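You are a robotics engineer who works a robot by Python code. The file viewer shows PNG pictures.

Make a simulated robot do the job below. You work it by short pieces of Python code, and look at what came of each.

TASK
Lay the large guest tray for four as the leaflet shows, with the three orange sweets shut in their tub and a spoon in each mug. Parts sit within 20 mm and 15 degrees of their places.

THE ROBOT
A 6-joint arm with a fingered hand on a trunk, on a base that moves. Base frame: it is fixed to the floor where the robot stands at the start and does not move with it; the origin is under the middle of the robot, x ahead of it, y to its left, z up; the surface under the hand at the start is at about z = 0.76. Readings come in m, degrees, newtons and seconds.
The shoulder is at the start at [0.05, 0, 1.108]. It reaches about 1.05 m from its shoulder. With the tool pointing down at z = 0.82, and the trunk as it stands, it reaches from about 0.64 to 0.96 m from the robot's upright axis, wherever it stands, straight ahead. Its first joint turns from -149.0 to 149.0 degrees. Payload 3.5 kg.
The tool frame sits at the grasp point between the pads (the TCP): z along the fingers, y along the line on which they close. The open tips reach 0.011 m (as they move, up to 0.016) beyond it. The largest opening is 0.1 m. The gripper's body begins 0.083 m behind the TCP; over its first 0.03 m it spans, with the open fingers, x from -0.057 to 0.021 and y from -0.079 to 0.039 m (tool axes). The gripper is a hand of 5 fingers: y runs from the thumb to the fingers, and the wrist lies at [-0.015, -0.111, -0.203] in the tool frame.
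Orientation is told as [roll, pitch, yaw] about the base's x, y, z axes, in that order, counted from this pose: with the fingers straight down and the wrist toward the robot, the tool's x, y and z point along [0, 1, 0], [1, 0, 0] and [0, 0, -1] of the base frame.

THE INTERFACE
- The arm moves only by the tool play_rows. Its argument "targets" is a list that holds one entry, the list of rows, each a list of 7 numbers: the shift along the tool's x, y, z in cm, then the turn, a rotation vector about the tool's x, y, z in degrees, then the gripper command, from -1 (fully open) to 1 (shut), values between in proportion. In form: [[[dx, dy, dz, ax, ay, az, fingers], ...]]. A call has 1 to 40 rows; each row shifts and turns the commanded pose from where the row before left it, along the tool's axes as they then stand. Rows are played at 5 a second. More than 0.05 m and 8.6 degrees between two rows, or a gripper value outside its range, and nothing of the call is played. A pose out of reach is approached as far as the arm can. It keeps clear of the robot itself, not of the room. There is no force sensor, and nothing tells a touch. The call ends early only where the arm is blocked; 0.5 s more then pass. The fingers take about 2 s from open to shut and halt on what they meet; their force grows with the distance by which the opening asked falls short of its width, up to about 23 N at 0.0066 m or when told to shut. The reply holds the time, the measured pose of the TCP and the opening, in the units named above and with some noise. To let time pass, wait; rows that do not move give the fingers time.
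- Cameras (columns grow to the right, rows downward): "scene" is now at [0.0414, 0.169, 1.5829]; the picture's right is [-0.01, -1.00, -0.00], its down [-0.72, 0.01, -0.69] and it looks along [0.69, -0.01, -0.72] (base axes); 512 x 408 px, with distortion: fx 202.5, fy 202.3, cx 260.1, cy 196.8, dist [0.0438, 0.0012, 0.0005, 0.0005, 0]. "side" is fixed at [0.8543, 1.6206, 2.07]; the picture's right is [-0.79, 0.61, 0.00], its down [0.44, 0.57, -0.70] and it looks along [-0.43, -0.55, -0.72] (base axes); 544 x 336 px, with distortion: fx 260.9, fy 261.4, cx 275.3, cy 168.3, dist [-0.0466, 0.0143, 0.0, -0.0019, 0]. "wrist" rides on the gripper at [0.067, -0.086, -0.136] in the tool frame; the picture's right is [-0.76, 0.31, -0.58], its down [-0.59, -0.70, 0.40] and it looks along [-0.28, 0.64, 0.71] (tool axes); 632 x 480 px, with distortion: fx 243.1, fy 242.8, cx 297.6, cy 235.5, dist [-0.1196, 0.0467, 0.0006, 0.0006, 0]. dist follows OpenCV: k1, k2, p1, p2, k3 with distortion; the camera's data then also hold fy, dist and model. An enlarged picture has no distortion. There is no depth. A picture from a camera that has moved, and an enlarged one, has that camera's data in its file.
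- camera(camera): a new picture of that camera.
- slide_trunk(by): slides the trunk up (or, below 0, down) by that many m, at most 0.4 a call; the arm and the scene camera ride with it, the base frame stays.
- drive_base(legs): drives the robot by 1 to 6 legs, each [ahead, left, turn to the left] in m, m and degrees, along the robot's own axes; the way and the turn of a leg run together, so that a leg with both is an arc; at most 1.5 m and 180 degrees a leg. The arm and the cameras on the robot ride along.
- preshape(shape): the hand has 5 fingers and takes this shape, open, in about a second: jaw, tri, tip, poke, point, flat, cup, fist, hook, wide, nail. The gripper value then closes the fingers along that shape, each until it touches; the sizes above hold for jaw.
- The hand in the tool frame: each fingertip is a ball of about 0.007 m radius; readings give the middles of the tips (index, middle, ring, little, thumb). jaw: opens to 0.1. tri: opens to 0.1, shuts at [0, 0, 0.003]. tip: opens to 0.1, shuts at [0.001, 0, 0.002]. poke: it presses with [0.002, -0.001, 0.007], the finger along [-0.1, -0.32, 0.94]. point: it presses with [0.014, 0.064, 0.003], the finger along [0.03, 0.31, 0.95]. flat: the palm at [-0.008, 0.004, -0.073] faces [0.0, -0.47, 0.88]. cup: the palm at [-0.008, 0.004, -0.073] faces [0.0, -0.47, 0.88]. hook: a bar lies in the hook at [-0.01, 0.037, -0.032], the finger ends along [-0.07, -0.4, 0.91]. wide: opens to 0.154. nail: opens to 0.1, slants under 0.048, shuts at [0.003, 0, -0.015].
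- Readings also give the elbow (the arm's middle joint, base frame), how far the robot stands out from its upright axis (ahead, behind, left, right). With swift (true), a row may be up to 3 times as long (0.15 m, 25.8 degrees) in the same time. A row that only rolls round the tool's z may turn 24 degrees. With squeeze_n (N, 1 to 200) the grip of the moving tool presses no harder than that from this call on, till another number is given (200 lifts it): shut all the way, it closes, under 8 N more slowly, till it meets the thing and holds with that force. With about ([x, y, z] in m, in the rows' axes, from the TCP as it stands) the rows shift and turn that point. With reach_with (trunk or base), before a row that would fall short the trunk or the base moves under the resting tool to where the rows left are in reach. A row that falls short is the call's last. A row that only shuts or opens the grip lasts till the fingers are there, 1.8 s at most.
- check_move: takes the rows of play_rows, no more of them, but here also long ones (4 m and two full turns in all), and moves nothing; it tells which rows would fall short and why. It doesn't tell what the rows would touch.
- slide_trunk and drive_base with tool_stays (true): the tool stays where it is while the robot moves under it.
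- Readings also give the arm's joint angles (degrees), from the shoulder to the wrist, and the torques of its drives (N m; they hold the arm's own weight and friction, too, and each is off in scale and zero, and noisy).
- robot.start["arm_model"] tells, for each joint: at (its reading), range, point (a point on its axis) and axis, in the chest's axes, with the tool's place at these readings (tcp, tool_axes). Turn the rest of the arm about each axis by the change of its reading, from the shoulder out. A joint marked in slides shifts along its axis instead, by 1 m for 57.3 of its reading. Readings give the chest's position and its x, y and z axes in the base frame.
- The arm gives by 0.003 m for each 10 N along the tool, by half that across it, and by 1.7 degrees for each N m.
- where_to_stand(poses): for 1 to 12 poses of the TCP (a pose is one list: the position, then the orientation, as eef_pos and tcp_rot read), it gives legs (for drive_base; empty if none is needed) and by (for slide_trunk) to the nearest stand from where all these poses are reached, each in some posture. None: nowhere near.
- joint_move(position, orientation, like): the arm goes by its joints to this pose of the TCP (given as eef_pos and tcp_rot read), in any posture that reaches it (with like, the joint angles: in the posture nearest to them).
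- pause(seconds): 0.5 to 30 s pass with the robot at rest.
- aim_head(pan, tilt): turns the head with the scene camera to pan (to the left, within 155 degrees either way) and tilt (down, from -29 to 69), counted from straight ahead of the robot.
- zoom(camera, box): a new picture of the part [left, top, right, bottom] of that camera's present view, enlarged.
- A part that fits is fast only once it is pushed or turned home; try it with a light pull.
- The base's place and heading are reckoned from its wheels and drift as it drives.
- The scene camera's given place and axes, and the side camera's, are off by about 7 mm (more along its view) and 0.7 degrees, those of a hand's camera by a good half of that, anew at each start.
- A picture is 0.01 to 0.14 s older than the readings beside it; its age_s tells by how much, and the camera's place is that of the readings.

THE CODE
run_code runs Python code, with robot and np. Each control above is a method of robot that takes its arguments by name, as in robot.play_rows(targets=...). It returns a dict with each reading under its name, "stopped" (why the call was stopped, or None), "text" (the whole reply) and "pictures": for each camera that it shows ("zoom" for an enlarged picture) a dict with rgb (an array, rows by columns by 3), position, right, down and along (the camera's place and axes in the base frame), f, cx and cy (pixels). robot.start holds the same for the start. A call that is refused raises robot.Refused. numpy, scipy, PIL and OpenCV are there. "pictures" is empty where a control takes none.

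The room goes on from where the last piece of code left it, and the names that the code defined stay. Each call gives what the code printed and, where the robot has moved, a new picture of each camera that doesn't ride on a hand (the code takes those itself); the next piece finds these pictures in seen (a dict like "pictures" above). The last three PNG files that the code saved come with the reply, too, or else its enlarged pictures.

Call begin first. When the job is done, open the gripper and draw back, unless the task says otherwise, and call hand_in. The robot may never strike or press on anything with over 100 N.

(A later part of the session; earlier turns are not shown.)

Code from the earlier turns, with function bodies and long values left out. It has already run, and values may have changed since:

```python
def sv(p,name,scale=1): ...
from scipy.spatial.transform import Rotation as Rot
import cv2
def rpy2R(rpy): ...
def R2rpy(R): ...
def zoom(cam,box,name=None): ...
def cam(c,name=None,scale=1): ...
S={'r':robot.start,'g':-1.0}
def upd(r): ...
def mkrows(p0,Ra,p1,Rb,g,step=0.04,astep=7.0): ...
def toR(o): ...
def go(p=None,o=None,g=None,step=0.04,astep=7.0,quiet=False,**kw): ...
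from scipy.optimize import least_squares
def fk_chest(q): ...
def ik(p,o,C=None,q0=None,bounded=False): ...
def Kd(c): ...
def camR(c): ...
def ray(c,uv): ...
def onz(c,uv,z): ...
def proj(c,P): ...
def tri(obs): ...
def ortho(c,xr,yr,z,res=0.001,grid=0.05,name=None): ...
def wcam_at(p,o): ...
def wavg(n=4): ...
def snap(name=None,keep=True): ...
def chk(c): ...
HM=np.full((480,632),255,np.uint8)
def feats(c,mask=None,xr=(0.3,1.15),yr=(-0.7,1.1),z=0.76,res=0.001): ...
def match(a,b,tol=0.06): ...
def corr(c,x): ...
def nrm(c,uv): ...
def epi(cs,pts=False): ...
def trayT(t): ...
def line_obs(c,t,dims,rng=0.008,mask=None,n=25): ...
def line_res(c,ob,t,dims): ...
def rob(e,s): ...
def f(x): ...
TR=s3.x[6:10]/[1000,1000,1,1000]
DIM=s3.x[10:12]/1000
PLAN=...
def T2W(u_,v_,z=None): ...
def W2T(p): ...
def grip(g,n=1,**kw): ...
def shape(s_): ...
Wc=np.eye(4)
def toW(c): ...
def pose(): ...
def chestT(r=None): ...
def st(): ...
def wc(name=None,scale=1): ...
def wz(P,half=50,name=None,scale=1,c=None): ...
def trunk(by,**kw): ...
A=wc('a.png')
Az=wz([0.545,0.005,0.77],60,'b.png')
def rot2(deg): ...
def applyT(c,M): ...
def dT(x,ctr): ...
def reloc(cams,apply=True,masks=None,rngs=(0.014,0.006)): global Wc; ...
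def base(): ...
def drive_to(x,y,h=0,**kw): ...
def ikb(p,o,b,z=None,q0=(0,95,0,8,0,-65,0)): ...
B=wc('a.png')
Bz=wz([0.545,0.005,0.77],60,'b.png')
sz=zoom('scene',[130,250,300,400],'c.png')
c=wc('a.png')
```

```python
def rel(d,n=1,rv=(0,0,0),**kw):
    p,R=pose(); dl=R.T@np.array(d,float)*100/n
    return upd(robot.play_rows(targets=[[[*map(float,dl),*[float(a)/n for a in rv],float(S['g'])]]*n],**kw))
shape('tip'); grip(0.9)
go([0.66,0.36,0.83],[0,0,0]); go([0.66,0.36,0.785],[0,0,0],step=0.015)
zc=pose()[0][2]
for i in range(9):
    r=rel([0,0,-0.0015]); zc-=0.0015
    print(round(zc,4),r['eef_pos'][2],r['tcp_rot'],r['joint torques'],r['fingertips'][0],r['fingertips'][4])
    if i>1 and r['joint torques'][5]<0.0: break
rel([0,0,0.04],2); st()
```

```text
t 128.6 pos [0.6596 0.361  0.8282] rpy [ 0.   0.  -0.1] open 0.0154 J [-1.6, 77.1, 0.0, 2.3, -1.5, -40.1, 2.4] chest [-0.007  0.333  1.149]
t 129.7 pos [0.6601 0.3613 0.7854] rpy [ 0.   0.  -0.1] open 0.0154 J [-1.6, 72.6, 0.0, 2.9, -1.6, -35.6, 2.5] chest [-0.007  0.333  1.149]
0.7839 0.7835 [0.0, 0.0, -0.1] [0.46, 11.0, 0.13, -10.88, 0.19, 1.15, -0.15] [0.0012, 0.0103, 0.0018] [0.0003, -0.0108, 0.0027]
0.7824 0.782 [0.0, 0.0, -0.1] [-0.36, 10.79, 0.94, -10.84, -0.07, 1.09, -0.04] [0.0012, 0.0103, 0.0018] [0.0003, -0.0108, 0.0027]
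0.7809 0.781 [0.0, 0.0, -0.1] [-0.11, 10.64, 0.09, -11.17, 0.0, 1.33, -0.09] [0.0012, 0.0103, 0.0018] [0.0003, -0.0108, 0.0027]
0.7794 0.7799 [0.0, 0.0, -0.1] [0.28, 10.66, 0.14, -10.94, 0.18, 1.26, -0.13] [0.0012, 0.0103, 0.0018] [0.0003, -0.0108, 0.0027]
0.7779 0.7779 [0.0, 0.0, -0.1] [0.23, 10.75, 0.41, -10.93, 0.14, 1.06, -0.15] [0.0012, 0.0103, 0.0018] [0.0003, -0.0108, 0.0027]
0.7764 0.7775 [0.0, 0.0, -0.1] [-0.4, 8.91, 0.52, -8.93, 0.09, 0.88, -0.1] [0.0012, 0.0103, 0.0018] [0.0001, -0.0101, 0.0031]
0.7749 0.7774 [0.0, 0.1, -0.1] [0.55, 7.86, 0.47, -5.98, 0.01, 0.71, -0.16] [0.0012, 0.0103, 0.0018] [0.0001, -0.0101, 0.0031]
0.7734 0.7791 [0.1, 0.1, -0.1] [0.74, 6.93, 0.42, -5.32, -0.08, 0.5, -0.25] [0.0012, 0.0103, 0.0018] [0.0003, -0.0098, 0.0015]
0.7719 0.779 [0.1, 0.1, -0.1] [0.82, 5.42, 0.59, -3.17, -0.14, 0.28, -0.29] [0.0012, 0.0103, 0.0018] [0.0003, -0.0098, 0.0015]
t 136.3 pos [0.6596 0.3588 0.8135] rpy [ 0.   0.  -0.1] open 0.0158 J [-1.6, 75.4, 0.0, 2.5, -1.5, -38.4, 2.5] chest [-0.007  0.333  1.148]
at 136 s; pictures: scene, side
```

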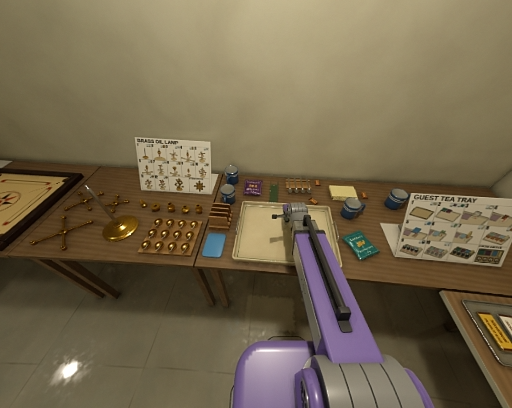

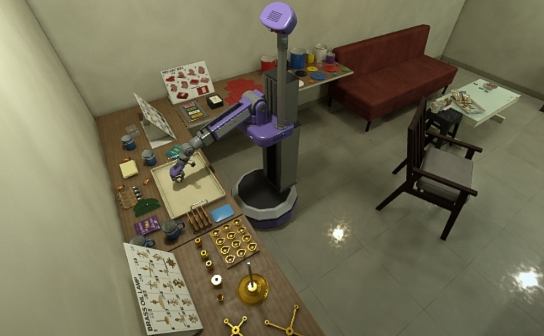

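```python
ZT=0.7635; ZF=0.7672
def overlay(c,pts,name,col=(255,0,0),scale=1,lines=None):
    im=cv2.resize(c['rgb'],None,fx=scale,fy=scale,interpolation=cv2.INTER_CUBIC)
    for P in pts:
        uv=(proj(c,P)+.5)*scale-.5
        if np.isfinite(uv).all(): cv2.drawMarker(im,tuple(uv.round().astype(int).tolist()),col,cv2.MARKER_CROSS,10,1)
    for L in lines or []:
        uv=(proj(c,L)+.5)*scale-.5
        if np.isfinite(uv).all(): cv2.polylines(im,[uv.round().astype(np.int32)],True,(0,255,0),1)
    if name: sv(im,name)
    return im
def rect(ctr,yaw,L,Wd,z):
    a=np.radians(yaw); v=np.array([np.cos(a),np.sin(a)]); u=np.array([np.sin(a),-np.cos(a)]); P=[]
    cs_=[(1,-1),(1,1),(-1,1),(-1,-1),(1,-1)]
    for (a1,b1),(a2,b2) in zip(cs_[:-1],cs_[1:]):
        for t in np.linspace(0,1,6)[:-1]:
            P.append([*(np.array(ctr[:2])+v*L/2*(a1+(a2-a1)*t)+u*Wd/2*(b1+(b2-b1)*t)),z])
    return np.array(P)
def tips():
    p,R=pose(); return np.array([p+R@np.array(f) for f in S['r']['fingertips']])
go([0.64,0.30,0.90],[0,0,-20]); shape('wide'); grip(-0.8)
G=np.array([0.550,0.0127,0.774]); yaw=-67.8
Gt=G+rpy2R([0,0,yaw])[:,0]*0.003
go([0.58,0.12,0.90],[0,0,yaw]); go([Gt[0],Gt[1],0.84],[0,0,yaw])
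c=wc(); overlay(c,[G],'a.png',scale=1.5,lines=[rect(G,22.2,0.127,0.113,0.773)])
print(tips())
zoom('scene',[320,190,430,280],'b.png');
```

```text
t 139.6 pos [0.643  0.303  0.8993] rpy [  0.   -0.1 -19.8] open 0.0158 J [0.7, 84.6, 0.0, 0.6, -14.8, -49.9, 25.0] chest [-0.007  0.333  1.148]
t 144.2 pos [0.5785 0.1183 0.9007] rpy [ -0.1  -0.1 -67.8] open 0.1391 J [13.5, 84.8, 0.0, 0.9, -32.7, -65.0, 63.1] chest [-0.007  0.333  1.148]
t 145.6 pos [0.5513 0.0142 0.8381] rpy [  0.    0.2 -67.9] open 0.1391 J [25.9, 78.1, 0.0, 2.1, -29.9, -53.0, 54.7] chest [-0.007  0.333  1.148]
[[ 0.586  -0.052   0.8506]
 [ 0.5704 -0.0613  0.8471]
 [ 0.5539 -0.0678  0.8506]
 [ 0.5367 -0.0678  0.8739]
 [ 0.5225  0.0864  0.8473]]
at 146 s; pictures: scene, side, a.png, b.png
```

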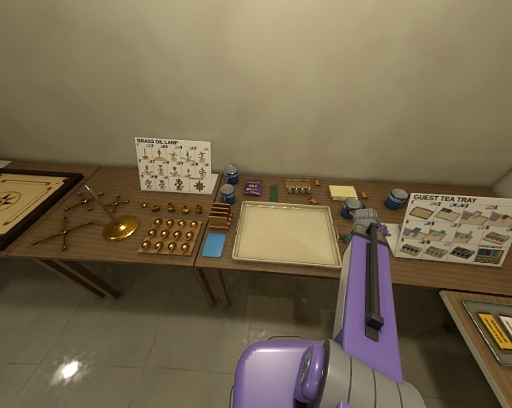

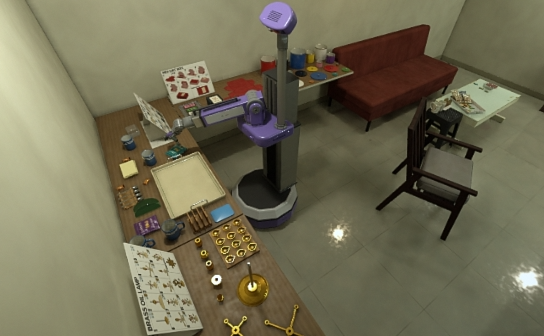

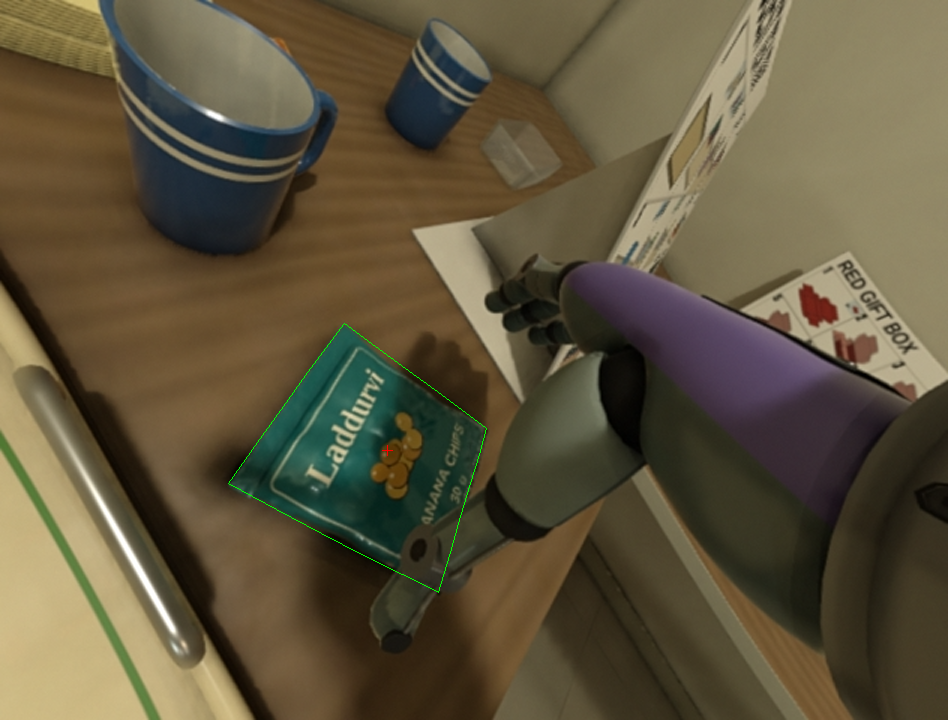

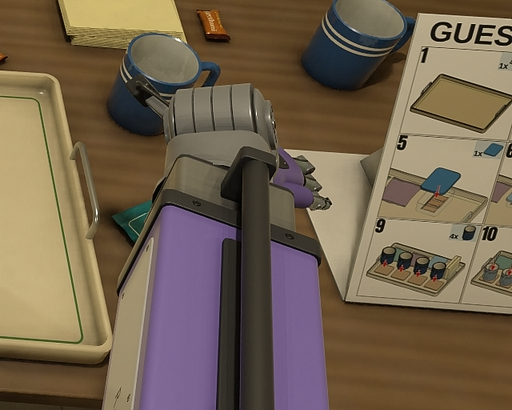

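```python
def tq(): print('tq',S['r']['joint torques'])
def ftp(): print('open',S['r']['opening'],(np.array(S['r']['fingertips'])*1000).round().astype(int).tolist())
go([Gt[0],Gt[1],0.79],[0,0,yaw],step=0.02); tq()
go([Gt[0],Gt[1],0.7735],[0,0,yaw],step=0.008); tq()
grip(-0.55,2,squeeze_n=6); ftp(); tq()
grip(1,2,squeeze_n=6); ftp(); tq(); st()
wc('a.png',1.5);
```

```text
t 146.7 pos [0.5542 0.0132 0.7895] rpy [ -0.1   0.1 -67.9] open 0.1391 J [25.7, 72.9, 0.0, 2.9, -32.2, -48.7, 58.3] chest [-0.007  0.333  1.148]
tq [0.05, 10.83, 0.43, -10.78, -0.43, 0.66, -0.09]
t 147.7 pos [0.5523 0.0159 0.7743] rpy [  0.5  -0.1 -67.8] open 0.1391 J [25.9, 71.2, 0.0, 3.0, -33.0, -46.7, 59.6] chest [-0.007  0.333  1.148]
tq [0.19, 11.21, 0.32, -11.87, -0.49, 0.61, -0.12]
open 0.119 [[6, 66, -6], [-11, 67, -3], [-27, 66, -5], [-44, 62, -27], [0, -68, -3]]
tq [0.1, 10.7, 0.25, -10.95, -0.51, 0.69, -0.09]
open 0.1053 [[6, 54, 1], [-11, 58, 2], [-28, 58, 1], [-44, 50, -19], [0, -56, 3]]
tq [-0.34, 9.77, 0.48, -11.26, -0.49, 0.66, -0.06]
t 150.7 pos [0.5511 0.0147 0.7734] rpy [  0.5  -0.2 -67.8] open 0.1053 J [25.9, 71.2, 0.0, 3.0, -33.1, -46.7, 59.8] chest [-0.007  0.333  1.148]
at 151 s; pictures: scene, side, a.png
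```

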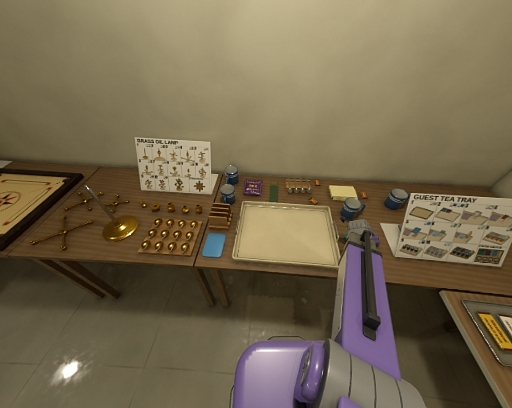

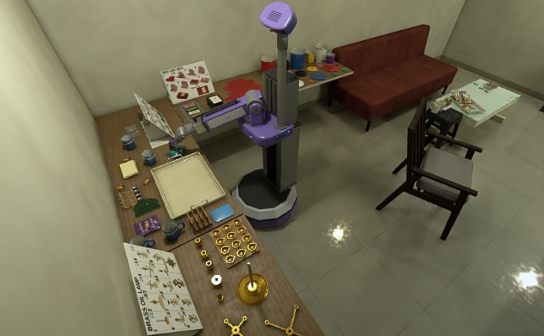

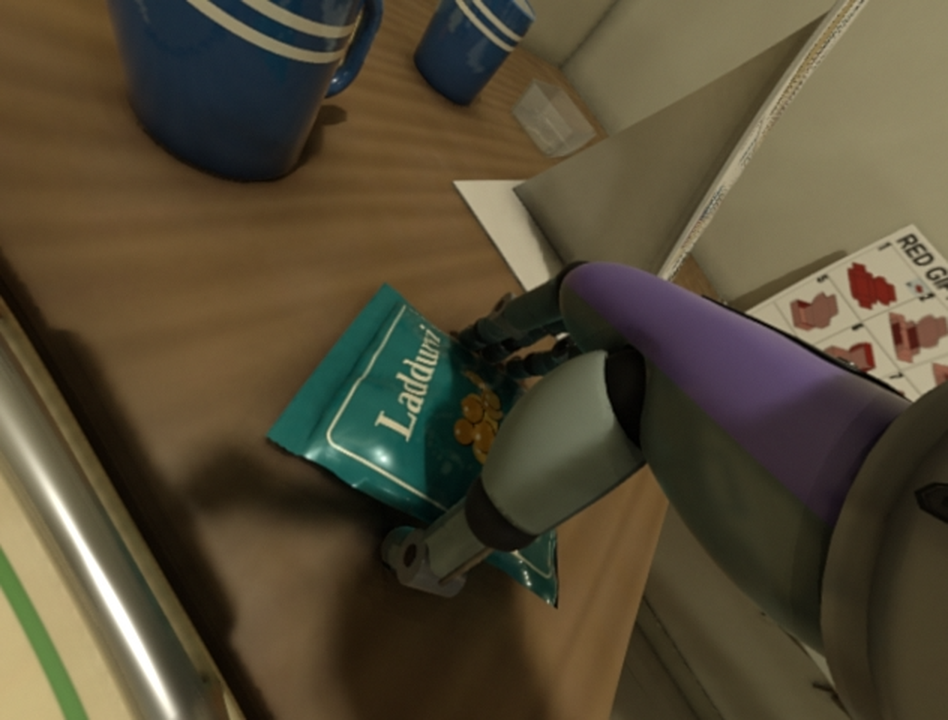

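```python
rel([0,0,0.03],4); ftp(); st()
c=wc('a.png',1.5)
```

```text
open 0.073 [[6, 36, 4], [-11, 44, 4], [-28, 49, 0], [-43, 43, -15], [0, -48, 3]]
t 152.1 pos [0.551  0.0149 0.8039] rpy [  0.5  -0.1 -67.8] open 0.073 J [25.9, 74.3, 0.0, 2.5, -31.5, -49.4, 57.4] chest [-0.007  0.333  1.148]
at 152 s; pictures: scene, side, a.png
```

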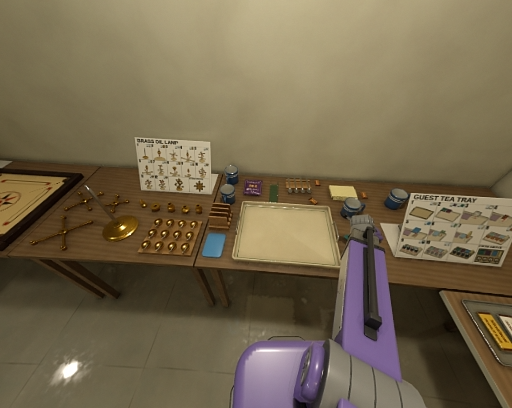

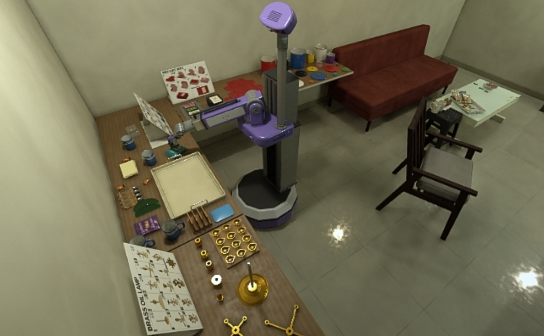

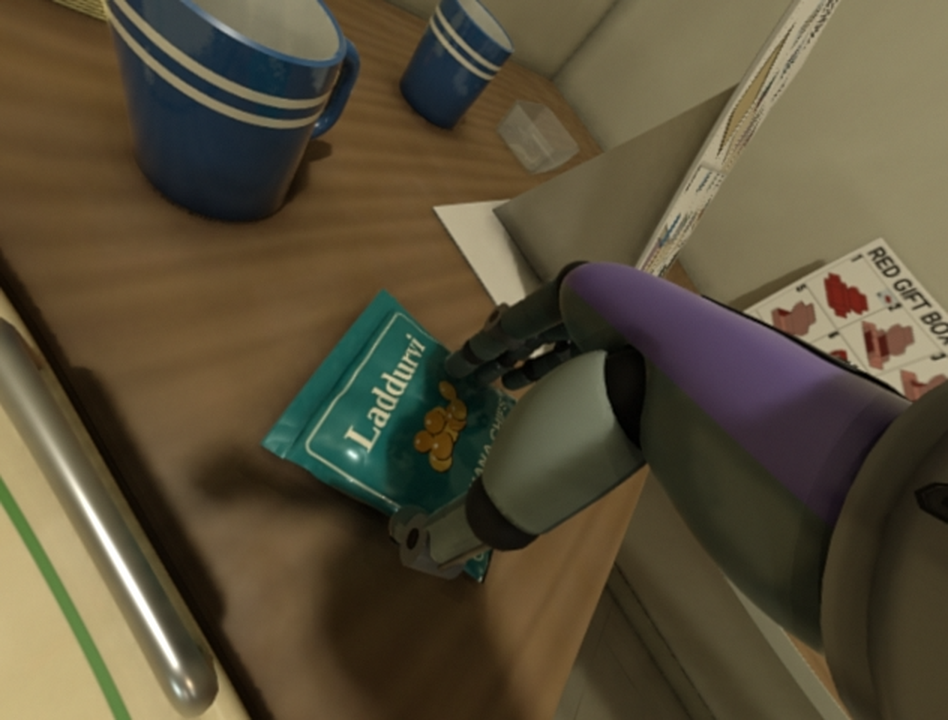

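```python
grip(-0.8,1,squeeze_n=200); ftp()
c=wc(); overlay(c,[G],'a.png',scale=1.5,lines=[rect(G,22.2,0.127,0.113,0.773)])
z=wz(G,70,'b.png')
```

```text
open 0.1385 [[5, 75, -13], [-12, 77, -8], [-27, 76, -12], [-45, 70, -36], [0, -78, -10]]
at 157 s; pictures: scene, side, a.png, b.png
```

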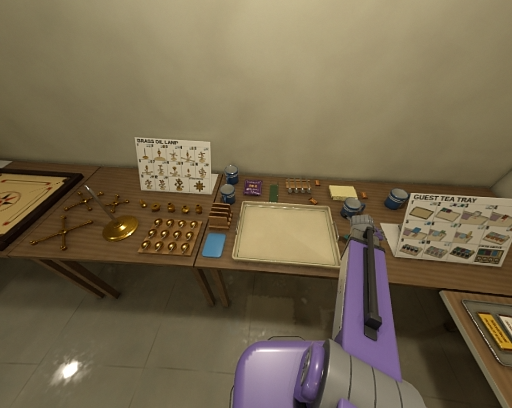

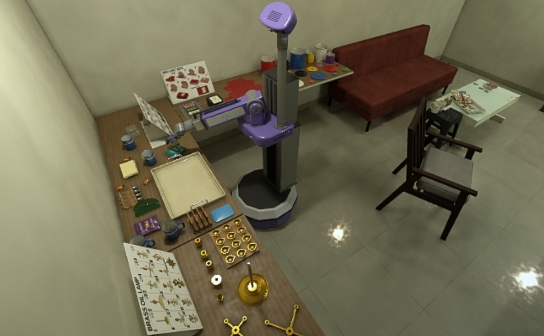

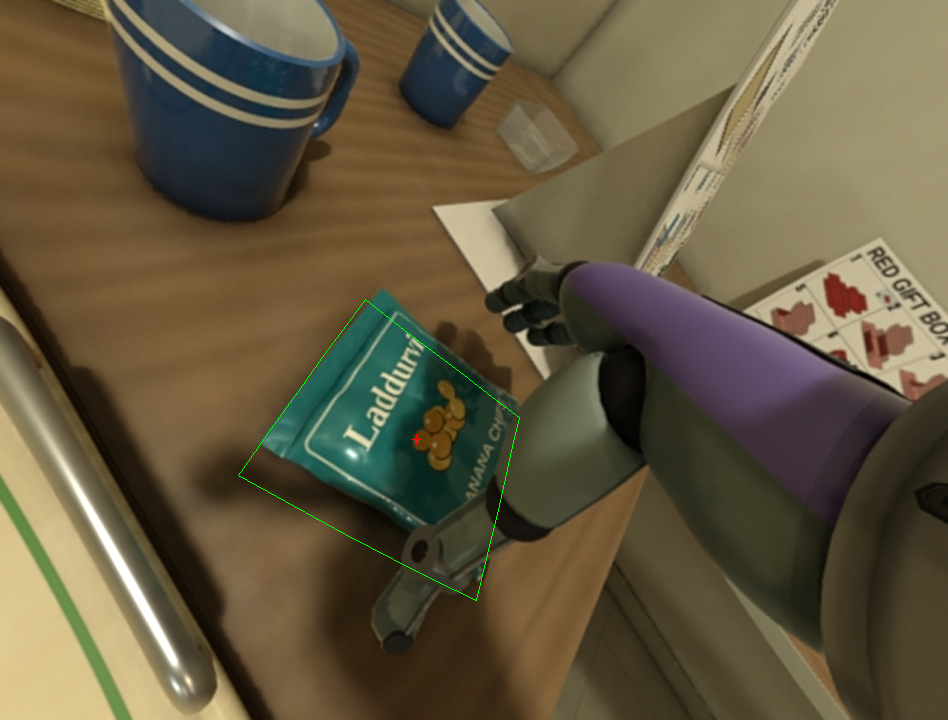

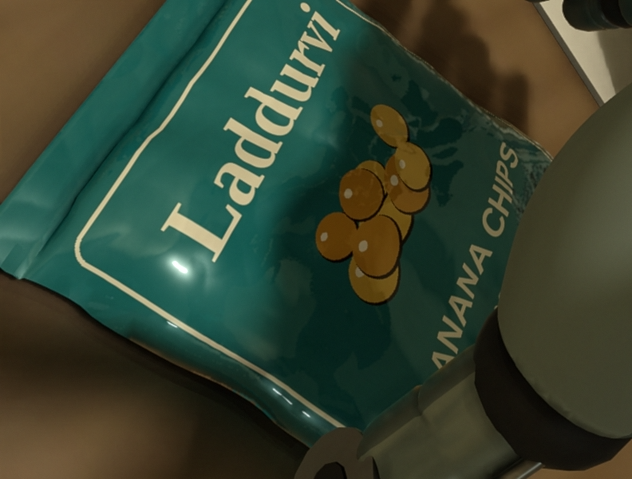

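```python
def px(uv,s): return (np.array(uv,float)+.5)/s-.5
P=onz(c,px([[263,442],[384,290]],1.5),0.7715); print(P, np.linalg.norm(P[0]-P[1]))
u_=(P[1]-P[0])/np.linalg.norm(P[1]-P[0]); v_=np.array([-u_[1],u_[0],0]); G=P.mean(0)-v_*0.0635; byaw=np.degrees(np.arctan2(v_[1],v_[0])); print(G,byaw)
yaw=byaw-90; Gt=G+rpy2R([0,0,yaw])[:,0]*0.004
go([Gt[0],Gt[1],0.80],[0,0,yaw]); grip(-0.6); ftp()
go([Gt[0],Gt[1],0.775],[0,0,yaw],step=0.008); tq()
def touch(maxd=0.012,step=0.0015,thr=1.3,verbose=True):
    t0_=S['r']['joint torques'][1]; z0=pose()[0][2]
    for i in range(int(round(maxd/step))):
        r=rel([0,0,-step]); d=r['joint torques'][1]-t0_
        if verbose: print('  cmd %.4f meas %.4f dtq %.2f tq6 %.2f'%(z0-step*(i+1),pose()[0][2],d,r['joint torques'][5]))
        if d<-thr or r.get('stopped'): return True
    return False
touch(0.009); ftp(); print(tips())
wc('a.png',1.5);
```

```text
[[ 0.5931  0.0737  0.7715]
 [ 0.631  -0.0336  0.7715]] 0.11386613435033749
[ 0.5522 -0.0011  0.7715] 19.424078624653145
t 157.6 pos [ 0.5567 -0.0013  0.7984] rpy [ -0.3   0.3 -70.3] open 0.1382 J [26.7, 74.3, 0.0, 3.4, -32.2, -50.7, 59.0] chest [-0.007  0.333  1.148]
open 0.1233 [[6, 67, -7], [-11, 68, -3], [-28, 69, -6], [-44, 65, -29], [0, -69, -3]]
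t 159.7 pos [0.5561 0.0014 0.7754] rpy [ -0.3  -0.4 -70.8] open 0.1228 J [26.3, 71.8, 0.0, 3.7, -34.5, -48.9, 62.1] chest [-0.007  0.333  1.148]
tq [-0.16, 10.7, 0.12, -11.44, -0.57, 0.7, -0.09]
  cmd 0.7739 meas 0.7744 dtq -0.11 tq6 0.73
  cmd 0.7724 meas 0.7724 dtq -0.10 tq6 0.72
  cmd 0.7709 meas 0.7704 dtq 0.21 tq6 0.73
  cmd 0.7694 meas 0.7683 dtq -0.10 tq6 0.69
  cmd 0.7679 meas 0.7660 dtq -0.22 tq6 0.80
  cmd 0.7664 meas 0.7658 dtq 0.09 tq6 0.65
open 0.1228 [[6, 68, -7], [-11, 68, -3], [-28, 69, -6], [-44, 65, -29], [0, -69, -3]]
[[ 0.5838 -0.0604  0.7731]
 [ 0.5675 -0.0658  0.7697]
 [ 0.5522 -0.0724  0.7729]
 [ 0.5355 -0.0735  0.7951]
 [ 0.5326  0.0669  0.7687]]
at 163 s; pictures: scene, side, a.png
```

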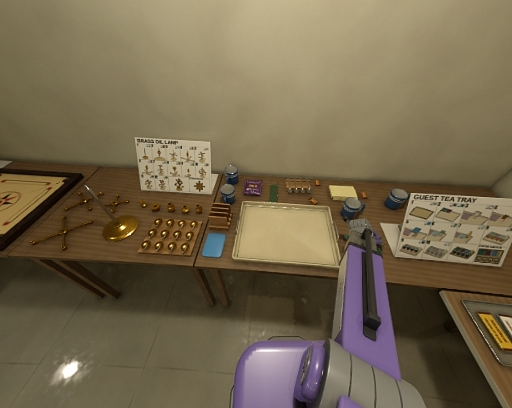

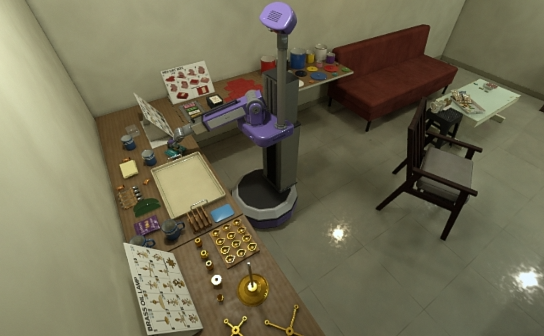

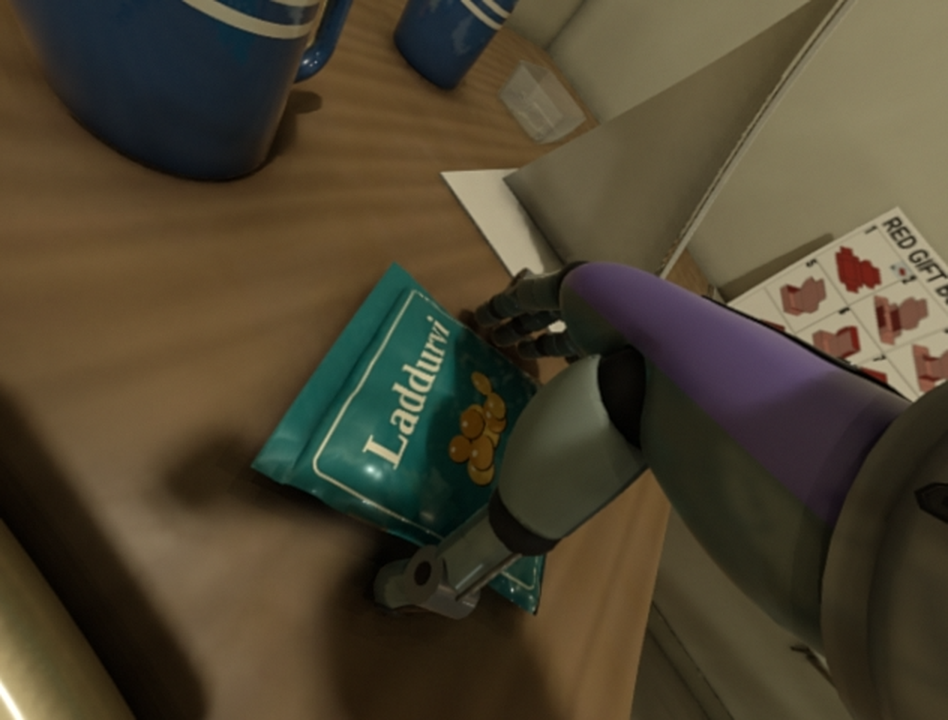

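```python
touch(0.009); ftp(); print(tips()); st()
```

```text
cmd 0.7643 meas 0.7651 dtq -0.52 tq6 0.63
  cmd 0.7628 meas 0.7642 dtq -0.14 tq6 0.45
  cmd 0.7613 meas 0.7645 dtq -1.23 tq6 0.33
  cmd 0.7598 meas 0.7641 dtq -2.55 tq6 0.15
open 0.123 [[6, 68, -7], [-11, 69, -4], [-28, 69, -6], [-44, 65, -29], [0, -71, -3]]
[[ 0.5836 -0.0594  0.7707]
 [ 0.568  -0.066   0.7676]
 [ 0.552  -0.0713  0.7705]
 [ 0.5354 -0.0725  0.7927]
 [ 0.532   0.0698  0.7669]]
t 165.7 pos [0.5555 0.0029 0.7641] rpy [ -0.3   0.2 -70.9] open 0.123 J [26.4, 70.6, 0.0, 4.0, -34.5, -48.1, 62.5] chest [-0.007  0.333  1.148]
at 166 s; pictures: scene, side
```

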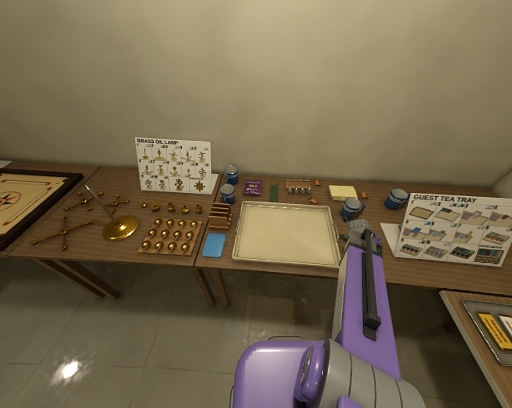

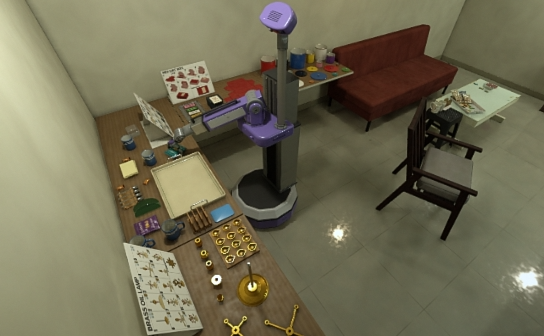

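```python
ZT=0.760
rel([0,0,0.0095],2); st(); tq()
grip(1,1,squeeze_n=10); ftp(); tq()
grip(1,4); ftp(); tq(); st()
wc('a.png',1.5)
rel([0,0,0.012],3); ftp(); tq()
grip(1,4); ftp()
wc('b.png',1.5);
```

```text
t 166.6 pos [0.5567 0.0012 0.7699] rpy [ -0.3  -0.1 -70.8] open 0.1226 J [26.3, 71.2, 0.0, 3.8, -34.7, -48.4, 62.5] chest [-0.007  0.333  1.148]
tq [-0.14, 10.47, 0.04, -11.03, -0.68, 0.68, -0.06]
open 0.1104 [[6, 59, -1], [-11, 58, 3], [-27, 60, -1], [-44, 52, -20], [1, -67, -2]]
tq [-0.06, 10.38, 0.36, -11.02, -0.59, 0.58, -0.09]
open 0.1055 [[6, 59, -1], [-12, 59, 3], [-27, 60, 0], [-43, 51, -19], [1, -63, 0]]
tq [-0.03, 9.59, 0.24, -11.32, -0.36, 0.26, -0.15]
t 168.7 pos [0.5557 0.0019 0.7702] rpy [ -0.3  -0.2 -70.8] open 0.1055 J [26.3, 71.2, 0.0, 3.8, -34.7, -48.4, 62.6] chest [-0.007  0.333  1.148]
open 0.1061 [[6, 58, -1], [-12, 59, 3], [-27, 59, -1], [-43, 51, -19], [0, -65, 0]]
tq [0.17, 11.15, 0.29, -10.01, -0.58, 0.63, -0.17]
open 0.1074 [[6, 58, -1], [-11, 59, 2], [-27, 58, -2], [-43, 51, -19], [0, -65, -1]]
at 171 s; pictures: scene, side, a.png, b.png
```

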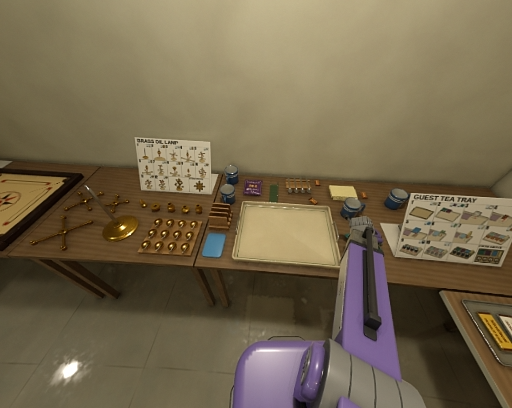

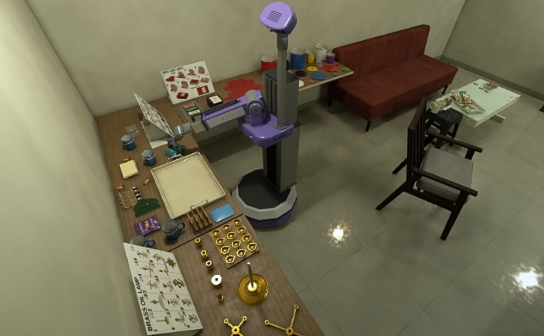

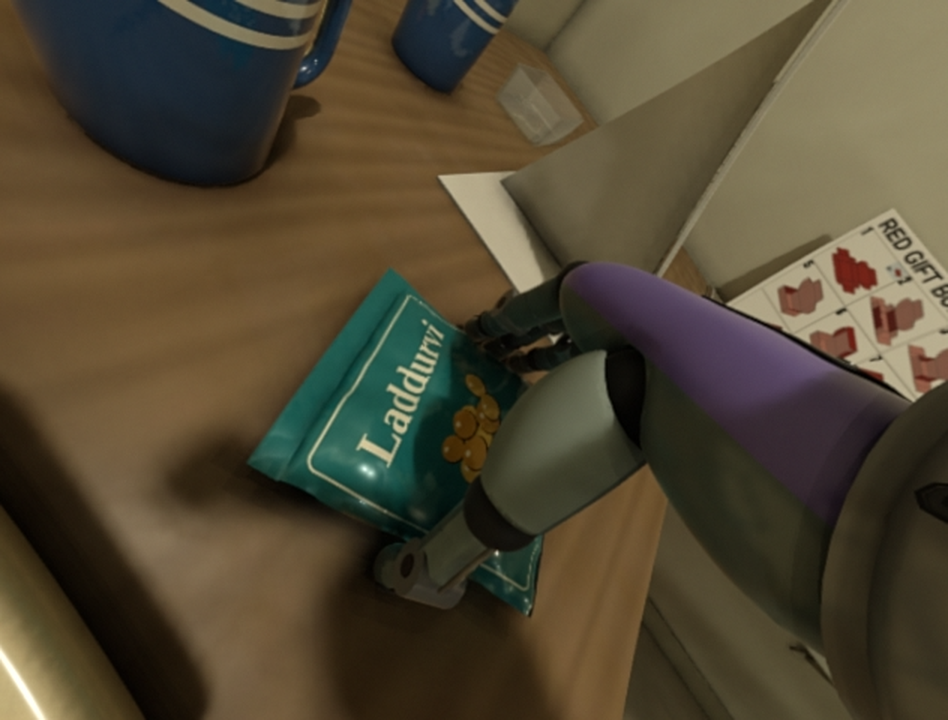

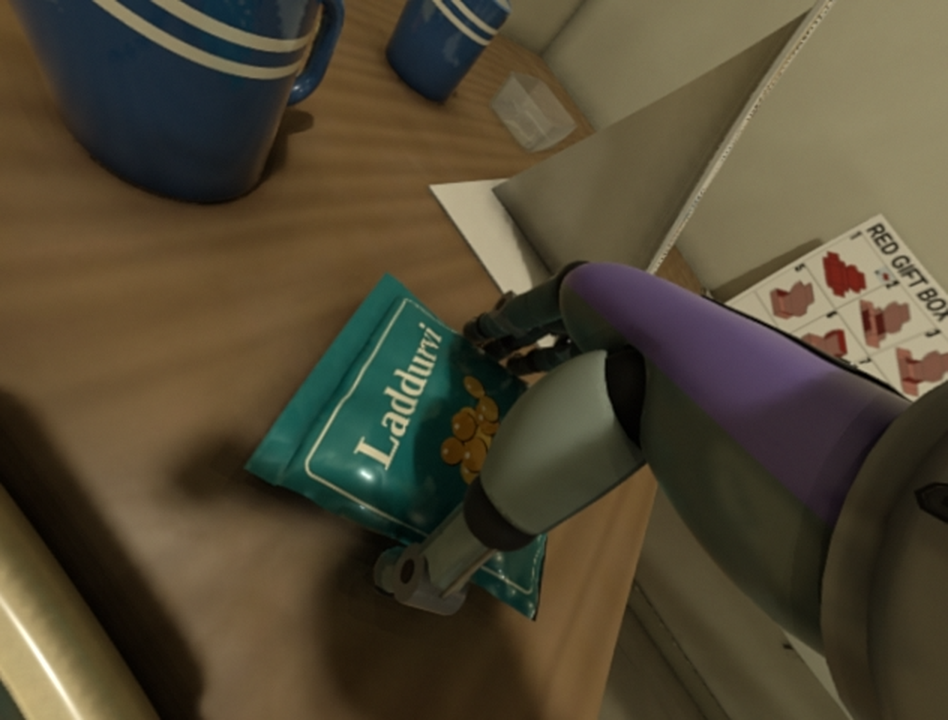

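```python
TY=TR[2]
rel([0,0,0.10],5); ftp()
go([0.62,0.25,0.88],[0,0,-85],step=0.03)
tgt=T2W(-0.146,0.083+0.004,0.83); print(ik(tgt,[0,0,TY-90]))
go(tgt,[0,0,TY-90],step=0.03); ftp()
c=wc(); overlay(c,[],'a.png',scale=1.5,lines=[rect(TR,TY,DIM[1],DIM[0],ZF),rect(TR,TY,0.35,0.48,0.785)]); reloc([c],apply=False)
zoom('scene',[210,170,300,245],'b.png');
```

```text
open 0.1056 [[6, 58, 0], [-10, 57, 2], [-27, 57, 0], [-43, 51, -19], [0, -65, 0]]
t 175.6 pos [0.6178 0.2481 0.8798] rpy [  0.    0.1 -84.9] open 0.0754 J [-2.8, 83.3, 0.0, 4.3, -37.1, -83.1, 92.1] chest [-0.008  0.332  1.149]
(array([-22.6,  80.9,   0. ,  14.7, -32.6, -98.5, 117.6]), np.True_)
t 178.3 pos [0.722  0.5013 0.8303] rpy [  0.4  -0.4 -95. ] open 0.0178 J [-22.8, 81.0, 0.0, 14.7, -33.0, -98.5, 118.0] chest [-0.007  0.335  1.148]
open 0.0178 [[6, 41, 4], [-11, 3, 4], [-27, 4, 1], [-43, 8, -12], [0, -11, 3]]
reloc [1.14 0.84 0.  ] inliers R,L,back,front [0, 3, 40, 1] of 45 med 0.03
at 179 s; pictures: scene, side, a.png, b.png
```

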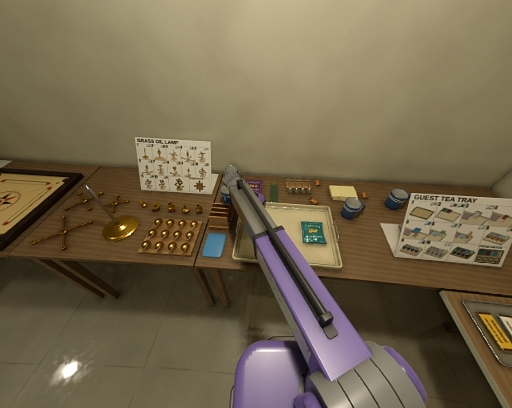

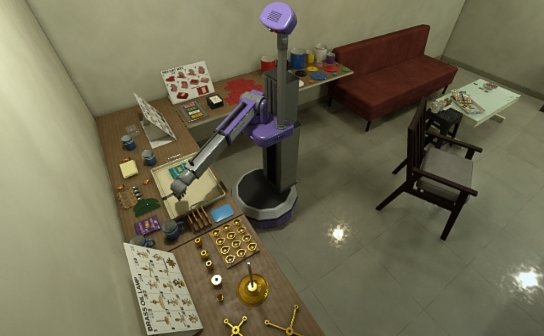

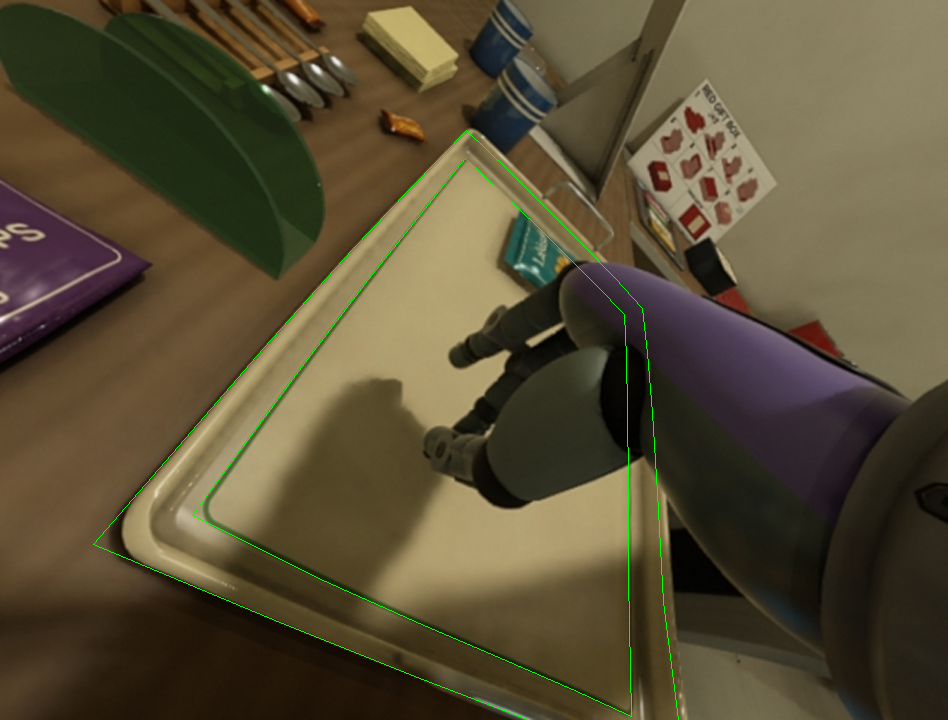

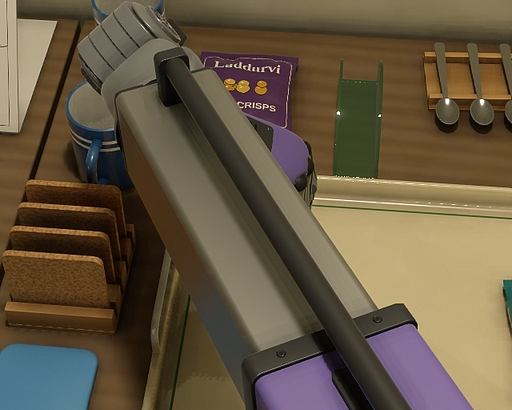

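```python
grip(-0.6,1,squeeze_n=200)
go([0.64,0.36,0.90],[0,0,-70]); go([0.60,0.28,0.90],[0,0,-70])
c=wc('a.png'); reloc([c],apply=False)
ortho(c,[0.48,0.74],[0.08,0.36],0.7785,res=0.0004,grid=0.02,name='b.png');
```

```text
t 183.5 pos [0.6389 0.3577 0.8985] rpy [ -0.2   0.6 -69.8] open 0.1229 J [-12.8, 85.4, 0.0, 4.6, -36.5, -82.0, 86.7] chest [-0.007  0.334  1.148]
t 184.5 pos [0.5988 0.2811 0.9003] rpy [  0.3   0.1 -69.9] open 0.1229 J [-5.4, 85.0, 0.0, 1.6, -36.6, -76.9, 81.3] chest [-0.007  0.332  1.148]
reloc [0.07 0.02 0.02] inliers R,L,back,front [30, 0, 23, 3] of 56 med 0.11
at 185 s; pictures: scene, side, a.png, b.png
```

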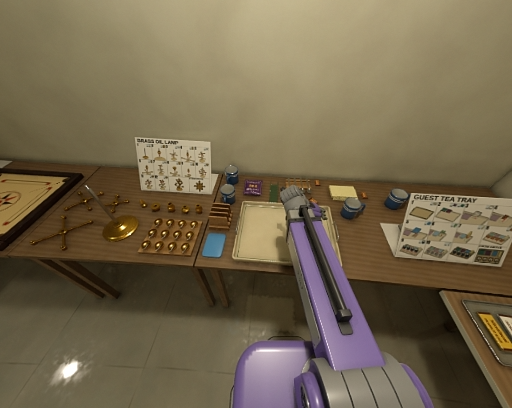

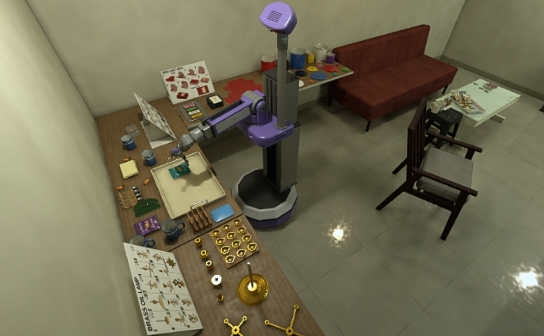

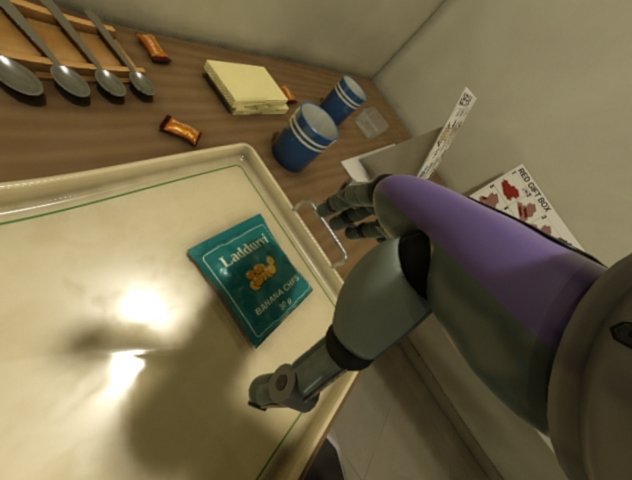

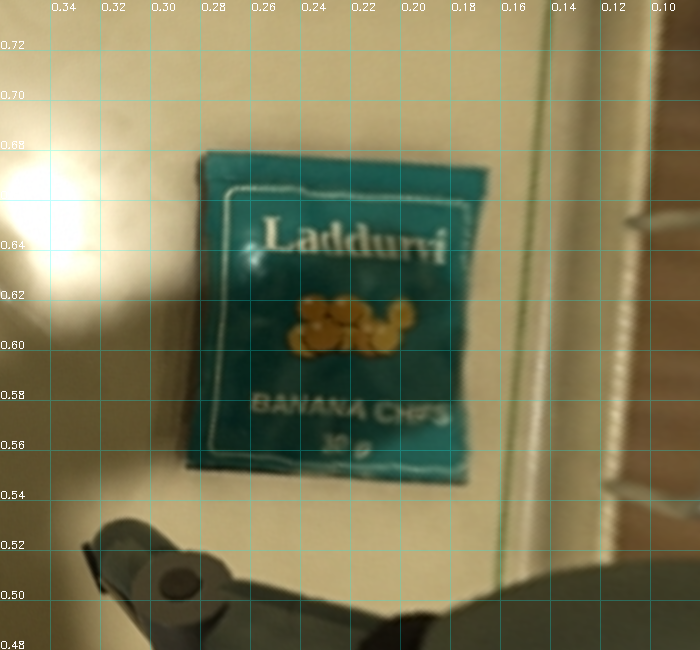

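```python
def tilt(o,ax,deg): return toR(o)@Rot.from_euler(ax,deg,degrees=True).as_matrix()
G=np.array([0.6126,0.2255,0.7785]); byaw=-3.7
Rg=tilt([0,0,byaw-90],'x',-1.8); Gt=G+Rg[:,0]*0.005
print(ik(np.array([Gt[0],Gt[1],0.775]),Rg))
go([Gt[0],Gt[1],0.84],Rg); go([Gt[0],Gt[1],0.79],Rg,step=0.02); tq()
go([Gt[0],Gt[1],0.7735],Rg,step=0.008); tq(); print(tips()[:,2])
grip(1,1,squeeze_n=10); ftp(); tq()
grip(1,5); ftp(); tq(); print(tips()[:,2])
wc('a.png',1.5)
rel([0,0,0.008],2); ftp(); tq()
for i in range(3):
    upd(robot.pause(seconds=3)); ftp()
wc('b.png',1.5);
```

```text
(array([ -1.3,  72.9,   0. ,   6.5, -39.3, -79.7, 104.5]), np.True_)
t 185.8 pos [0.6188 0.223  0.8418] rpy [ -0.1  -2.5 -94. ] open 0.1229 J [-1.3, 79.2, 0.0, 5.7, -39.4, -85.0, 100.8] chest [-0.007  0.332  1.148]
t 186.8 pos [0.6177 0.2273 0.7886] rpy [  0.1  -1.6 -94. ] open 0.1229 J [-1.3, 74.3, 0.0, 6.3, -38.9, -80.8, 103.9] chest [-0.007  0.332  1.148]
tq [0.44, 11.36, 0.19, -9.68, -0.88, -0.09, -0.09]
t 187.5 pos [0.6164 0.2247 0.7739] rpy [  0.1  -1.7 -93.5] open 0.1229 J [-1.1, 72.9, 0.0, 6.5, -39.2, -79.3, 104.2] chest [-0.007  0.332  1.148]
tq [-0.03, 11.66, 0.55, -10.02, -0.95, -0.1, -0.09]
[0.7824 0.7788 0.7822 0.8044 0.7744]
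open 0.114 [[6, 63, -4], [-11, 59, 4], [-28, 60, -1], [-42, 53, -20], [0, -67, -2]]
tq [-0.02, 10.74, 0.43, -9.78, -0.87, -0.21, -0.01]
open 0.1073 [[6, 60, -3], [-10, 60, 3], [-28, 60, -1], [-43, 52, -20], [1, -62, 1]]
tq [0.78, 9.75, 0.3, -9.11, -0.91, -0.2, -0.16]
[0.7804 0.7745 0.7784 0.7972 0.7745]
open 0.1068 [[6, 60, -3], [-10, 60, 3], [-28, 60, -1], [-43, 52, -20], [1, -62, 1]]
tq [0.05, 11.12, 0.53, -9.62, -1.05, -0.19, -0.11]
open 0.1068 [[6, 60, -3], [-10, 60, 3], [-27, 60, -1], [-43, 52, -20], [1, -62, 1]]
open 0.0932 [[6, 50, 1], [-11, 53, 4], [-27, 55, 1], [-43, 49, -18], [0, -50, 4]]
open 0.0868 [[6, 49, 2], [-11, 51, 4], [-27, 55, 1], [-43, 45, -16], [-2, -49, 3]]
at 200 s; pictures: scene, side, a.png, b.png
```

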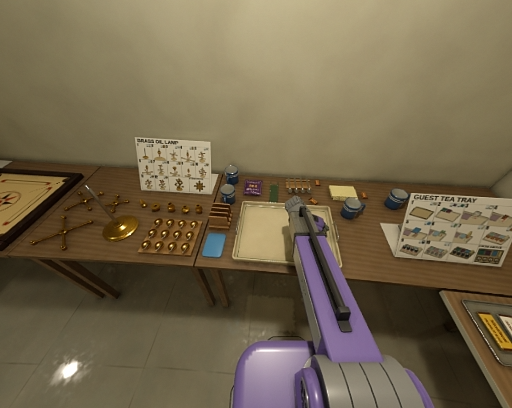

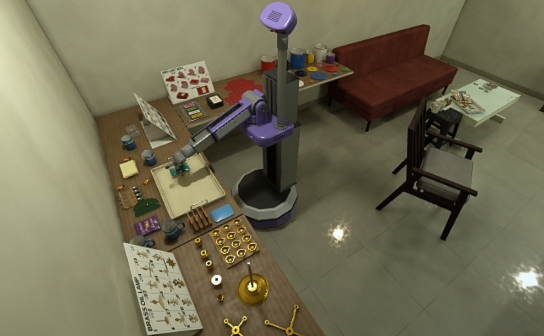

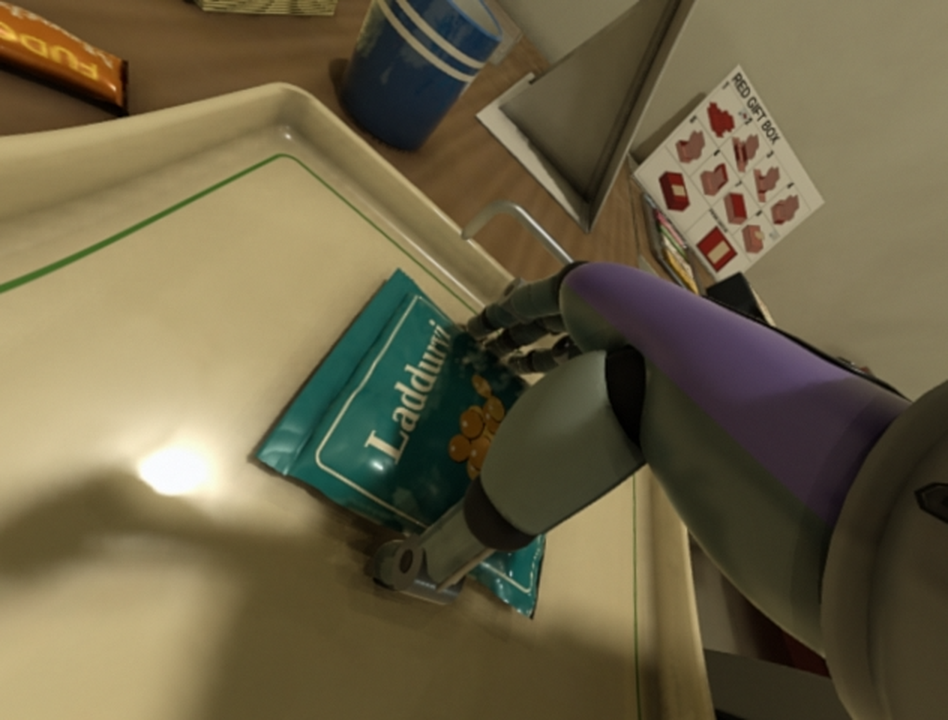

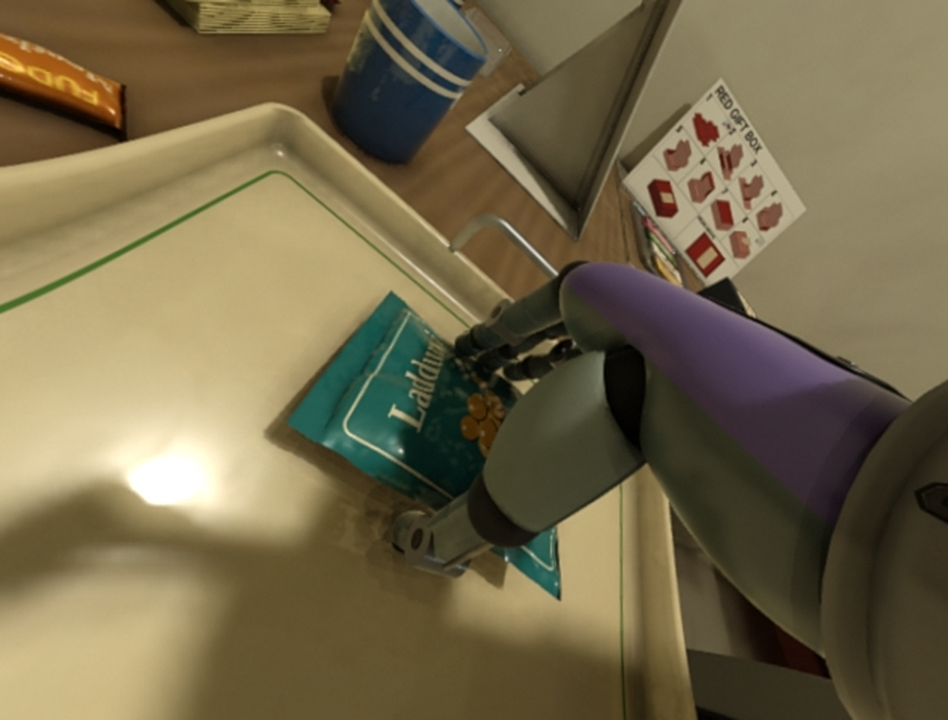

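```python
rel([0,0,-0.004],1); grip(-0.7,1,squeeze_n=200); rel([0,0,0.06],3)
go([0.60,0.28,0.90],[0,0,-70])
c=wc('a.png'); 
ortho(c,[0.48,0.74],[0.08,0.36],0.7785,res=0.0004,grid=0.02,name='b.png');
```

```text
t 204.5 pos [0.5987 0.2791 0.8995] rpy [ -0.3  -0.1 -70. ] open 0.1312 J [-5.3, 84.8, 0.0, 1.7, -36.8, -77.2, 81.0] chest [-0.007  0.333  1.148]
at 205 s; pictures: scene, side, a.png, b.png
```

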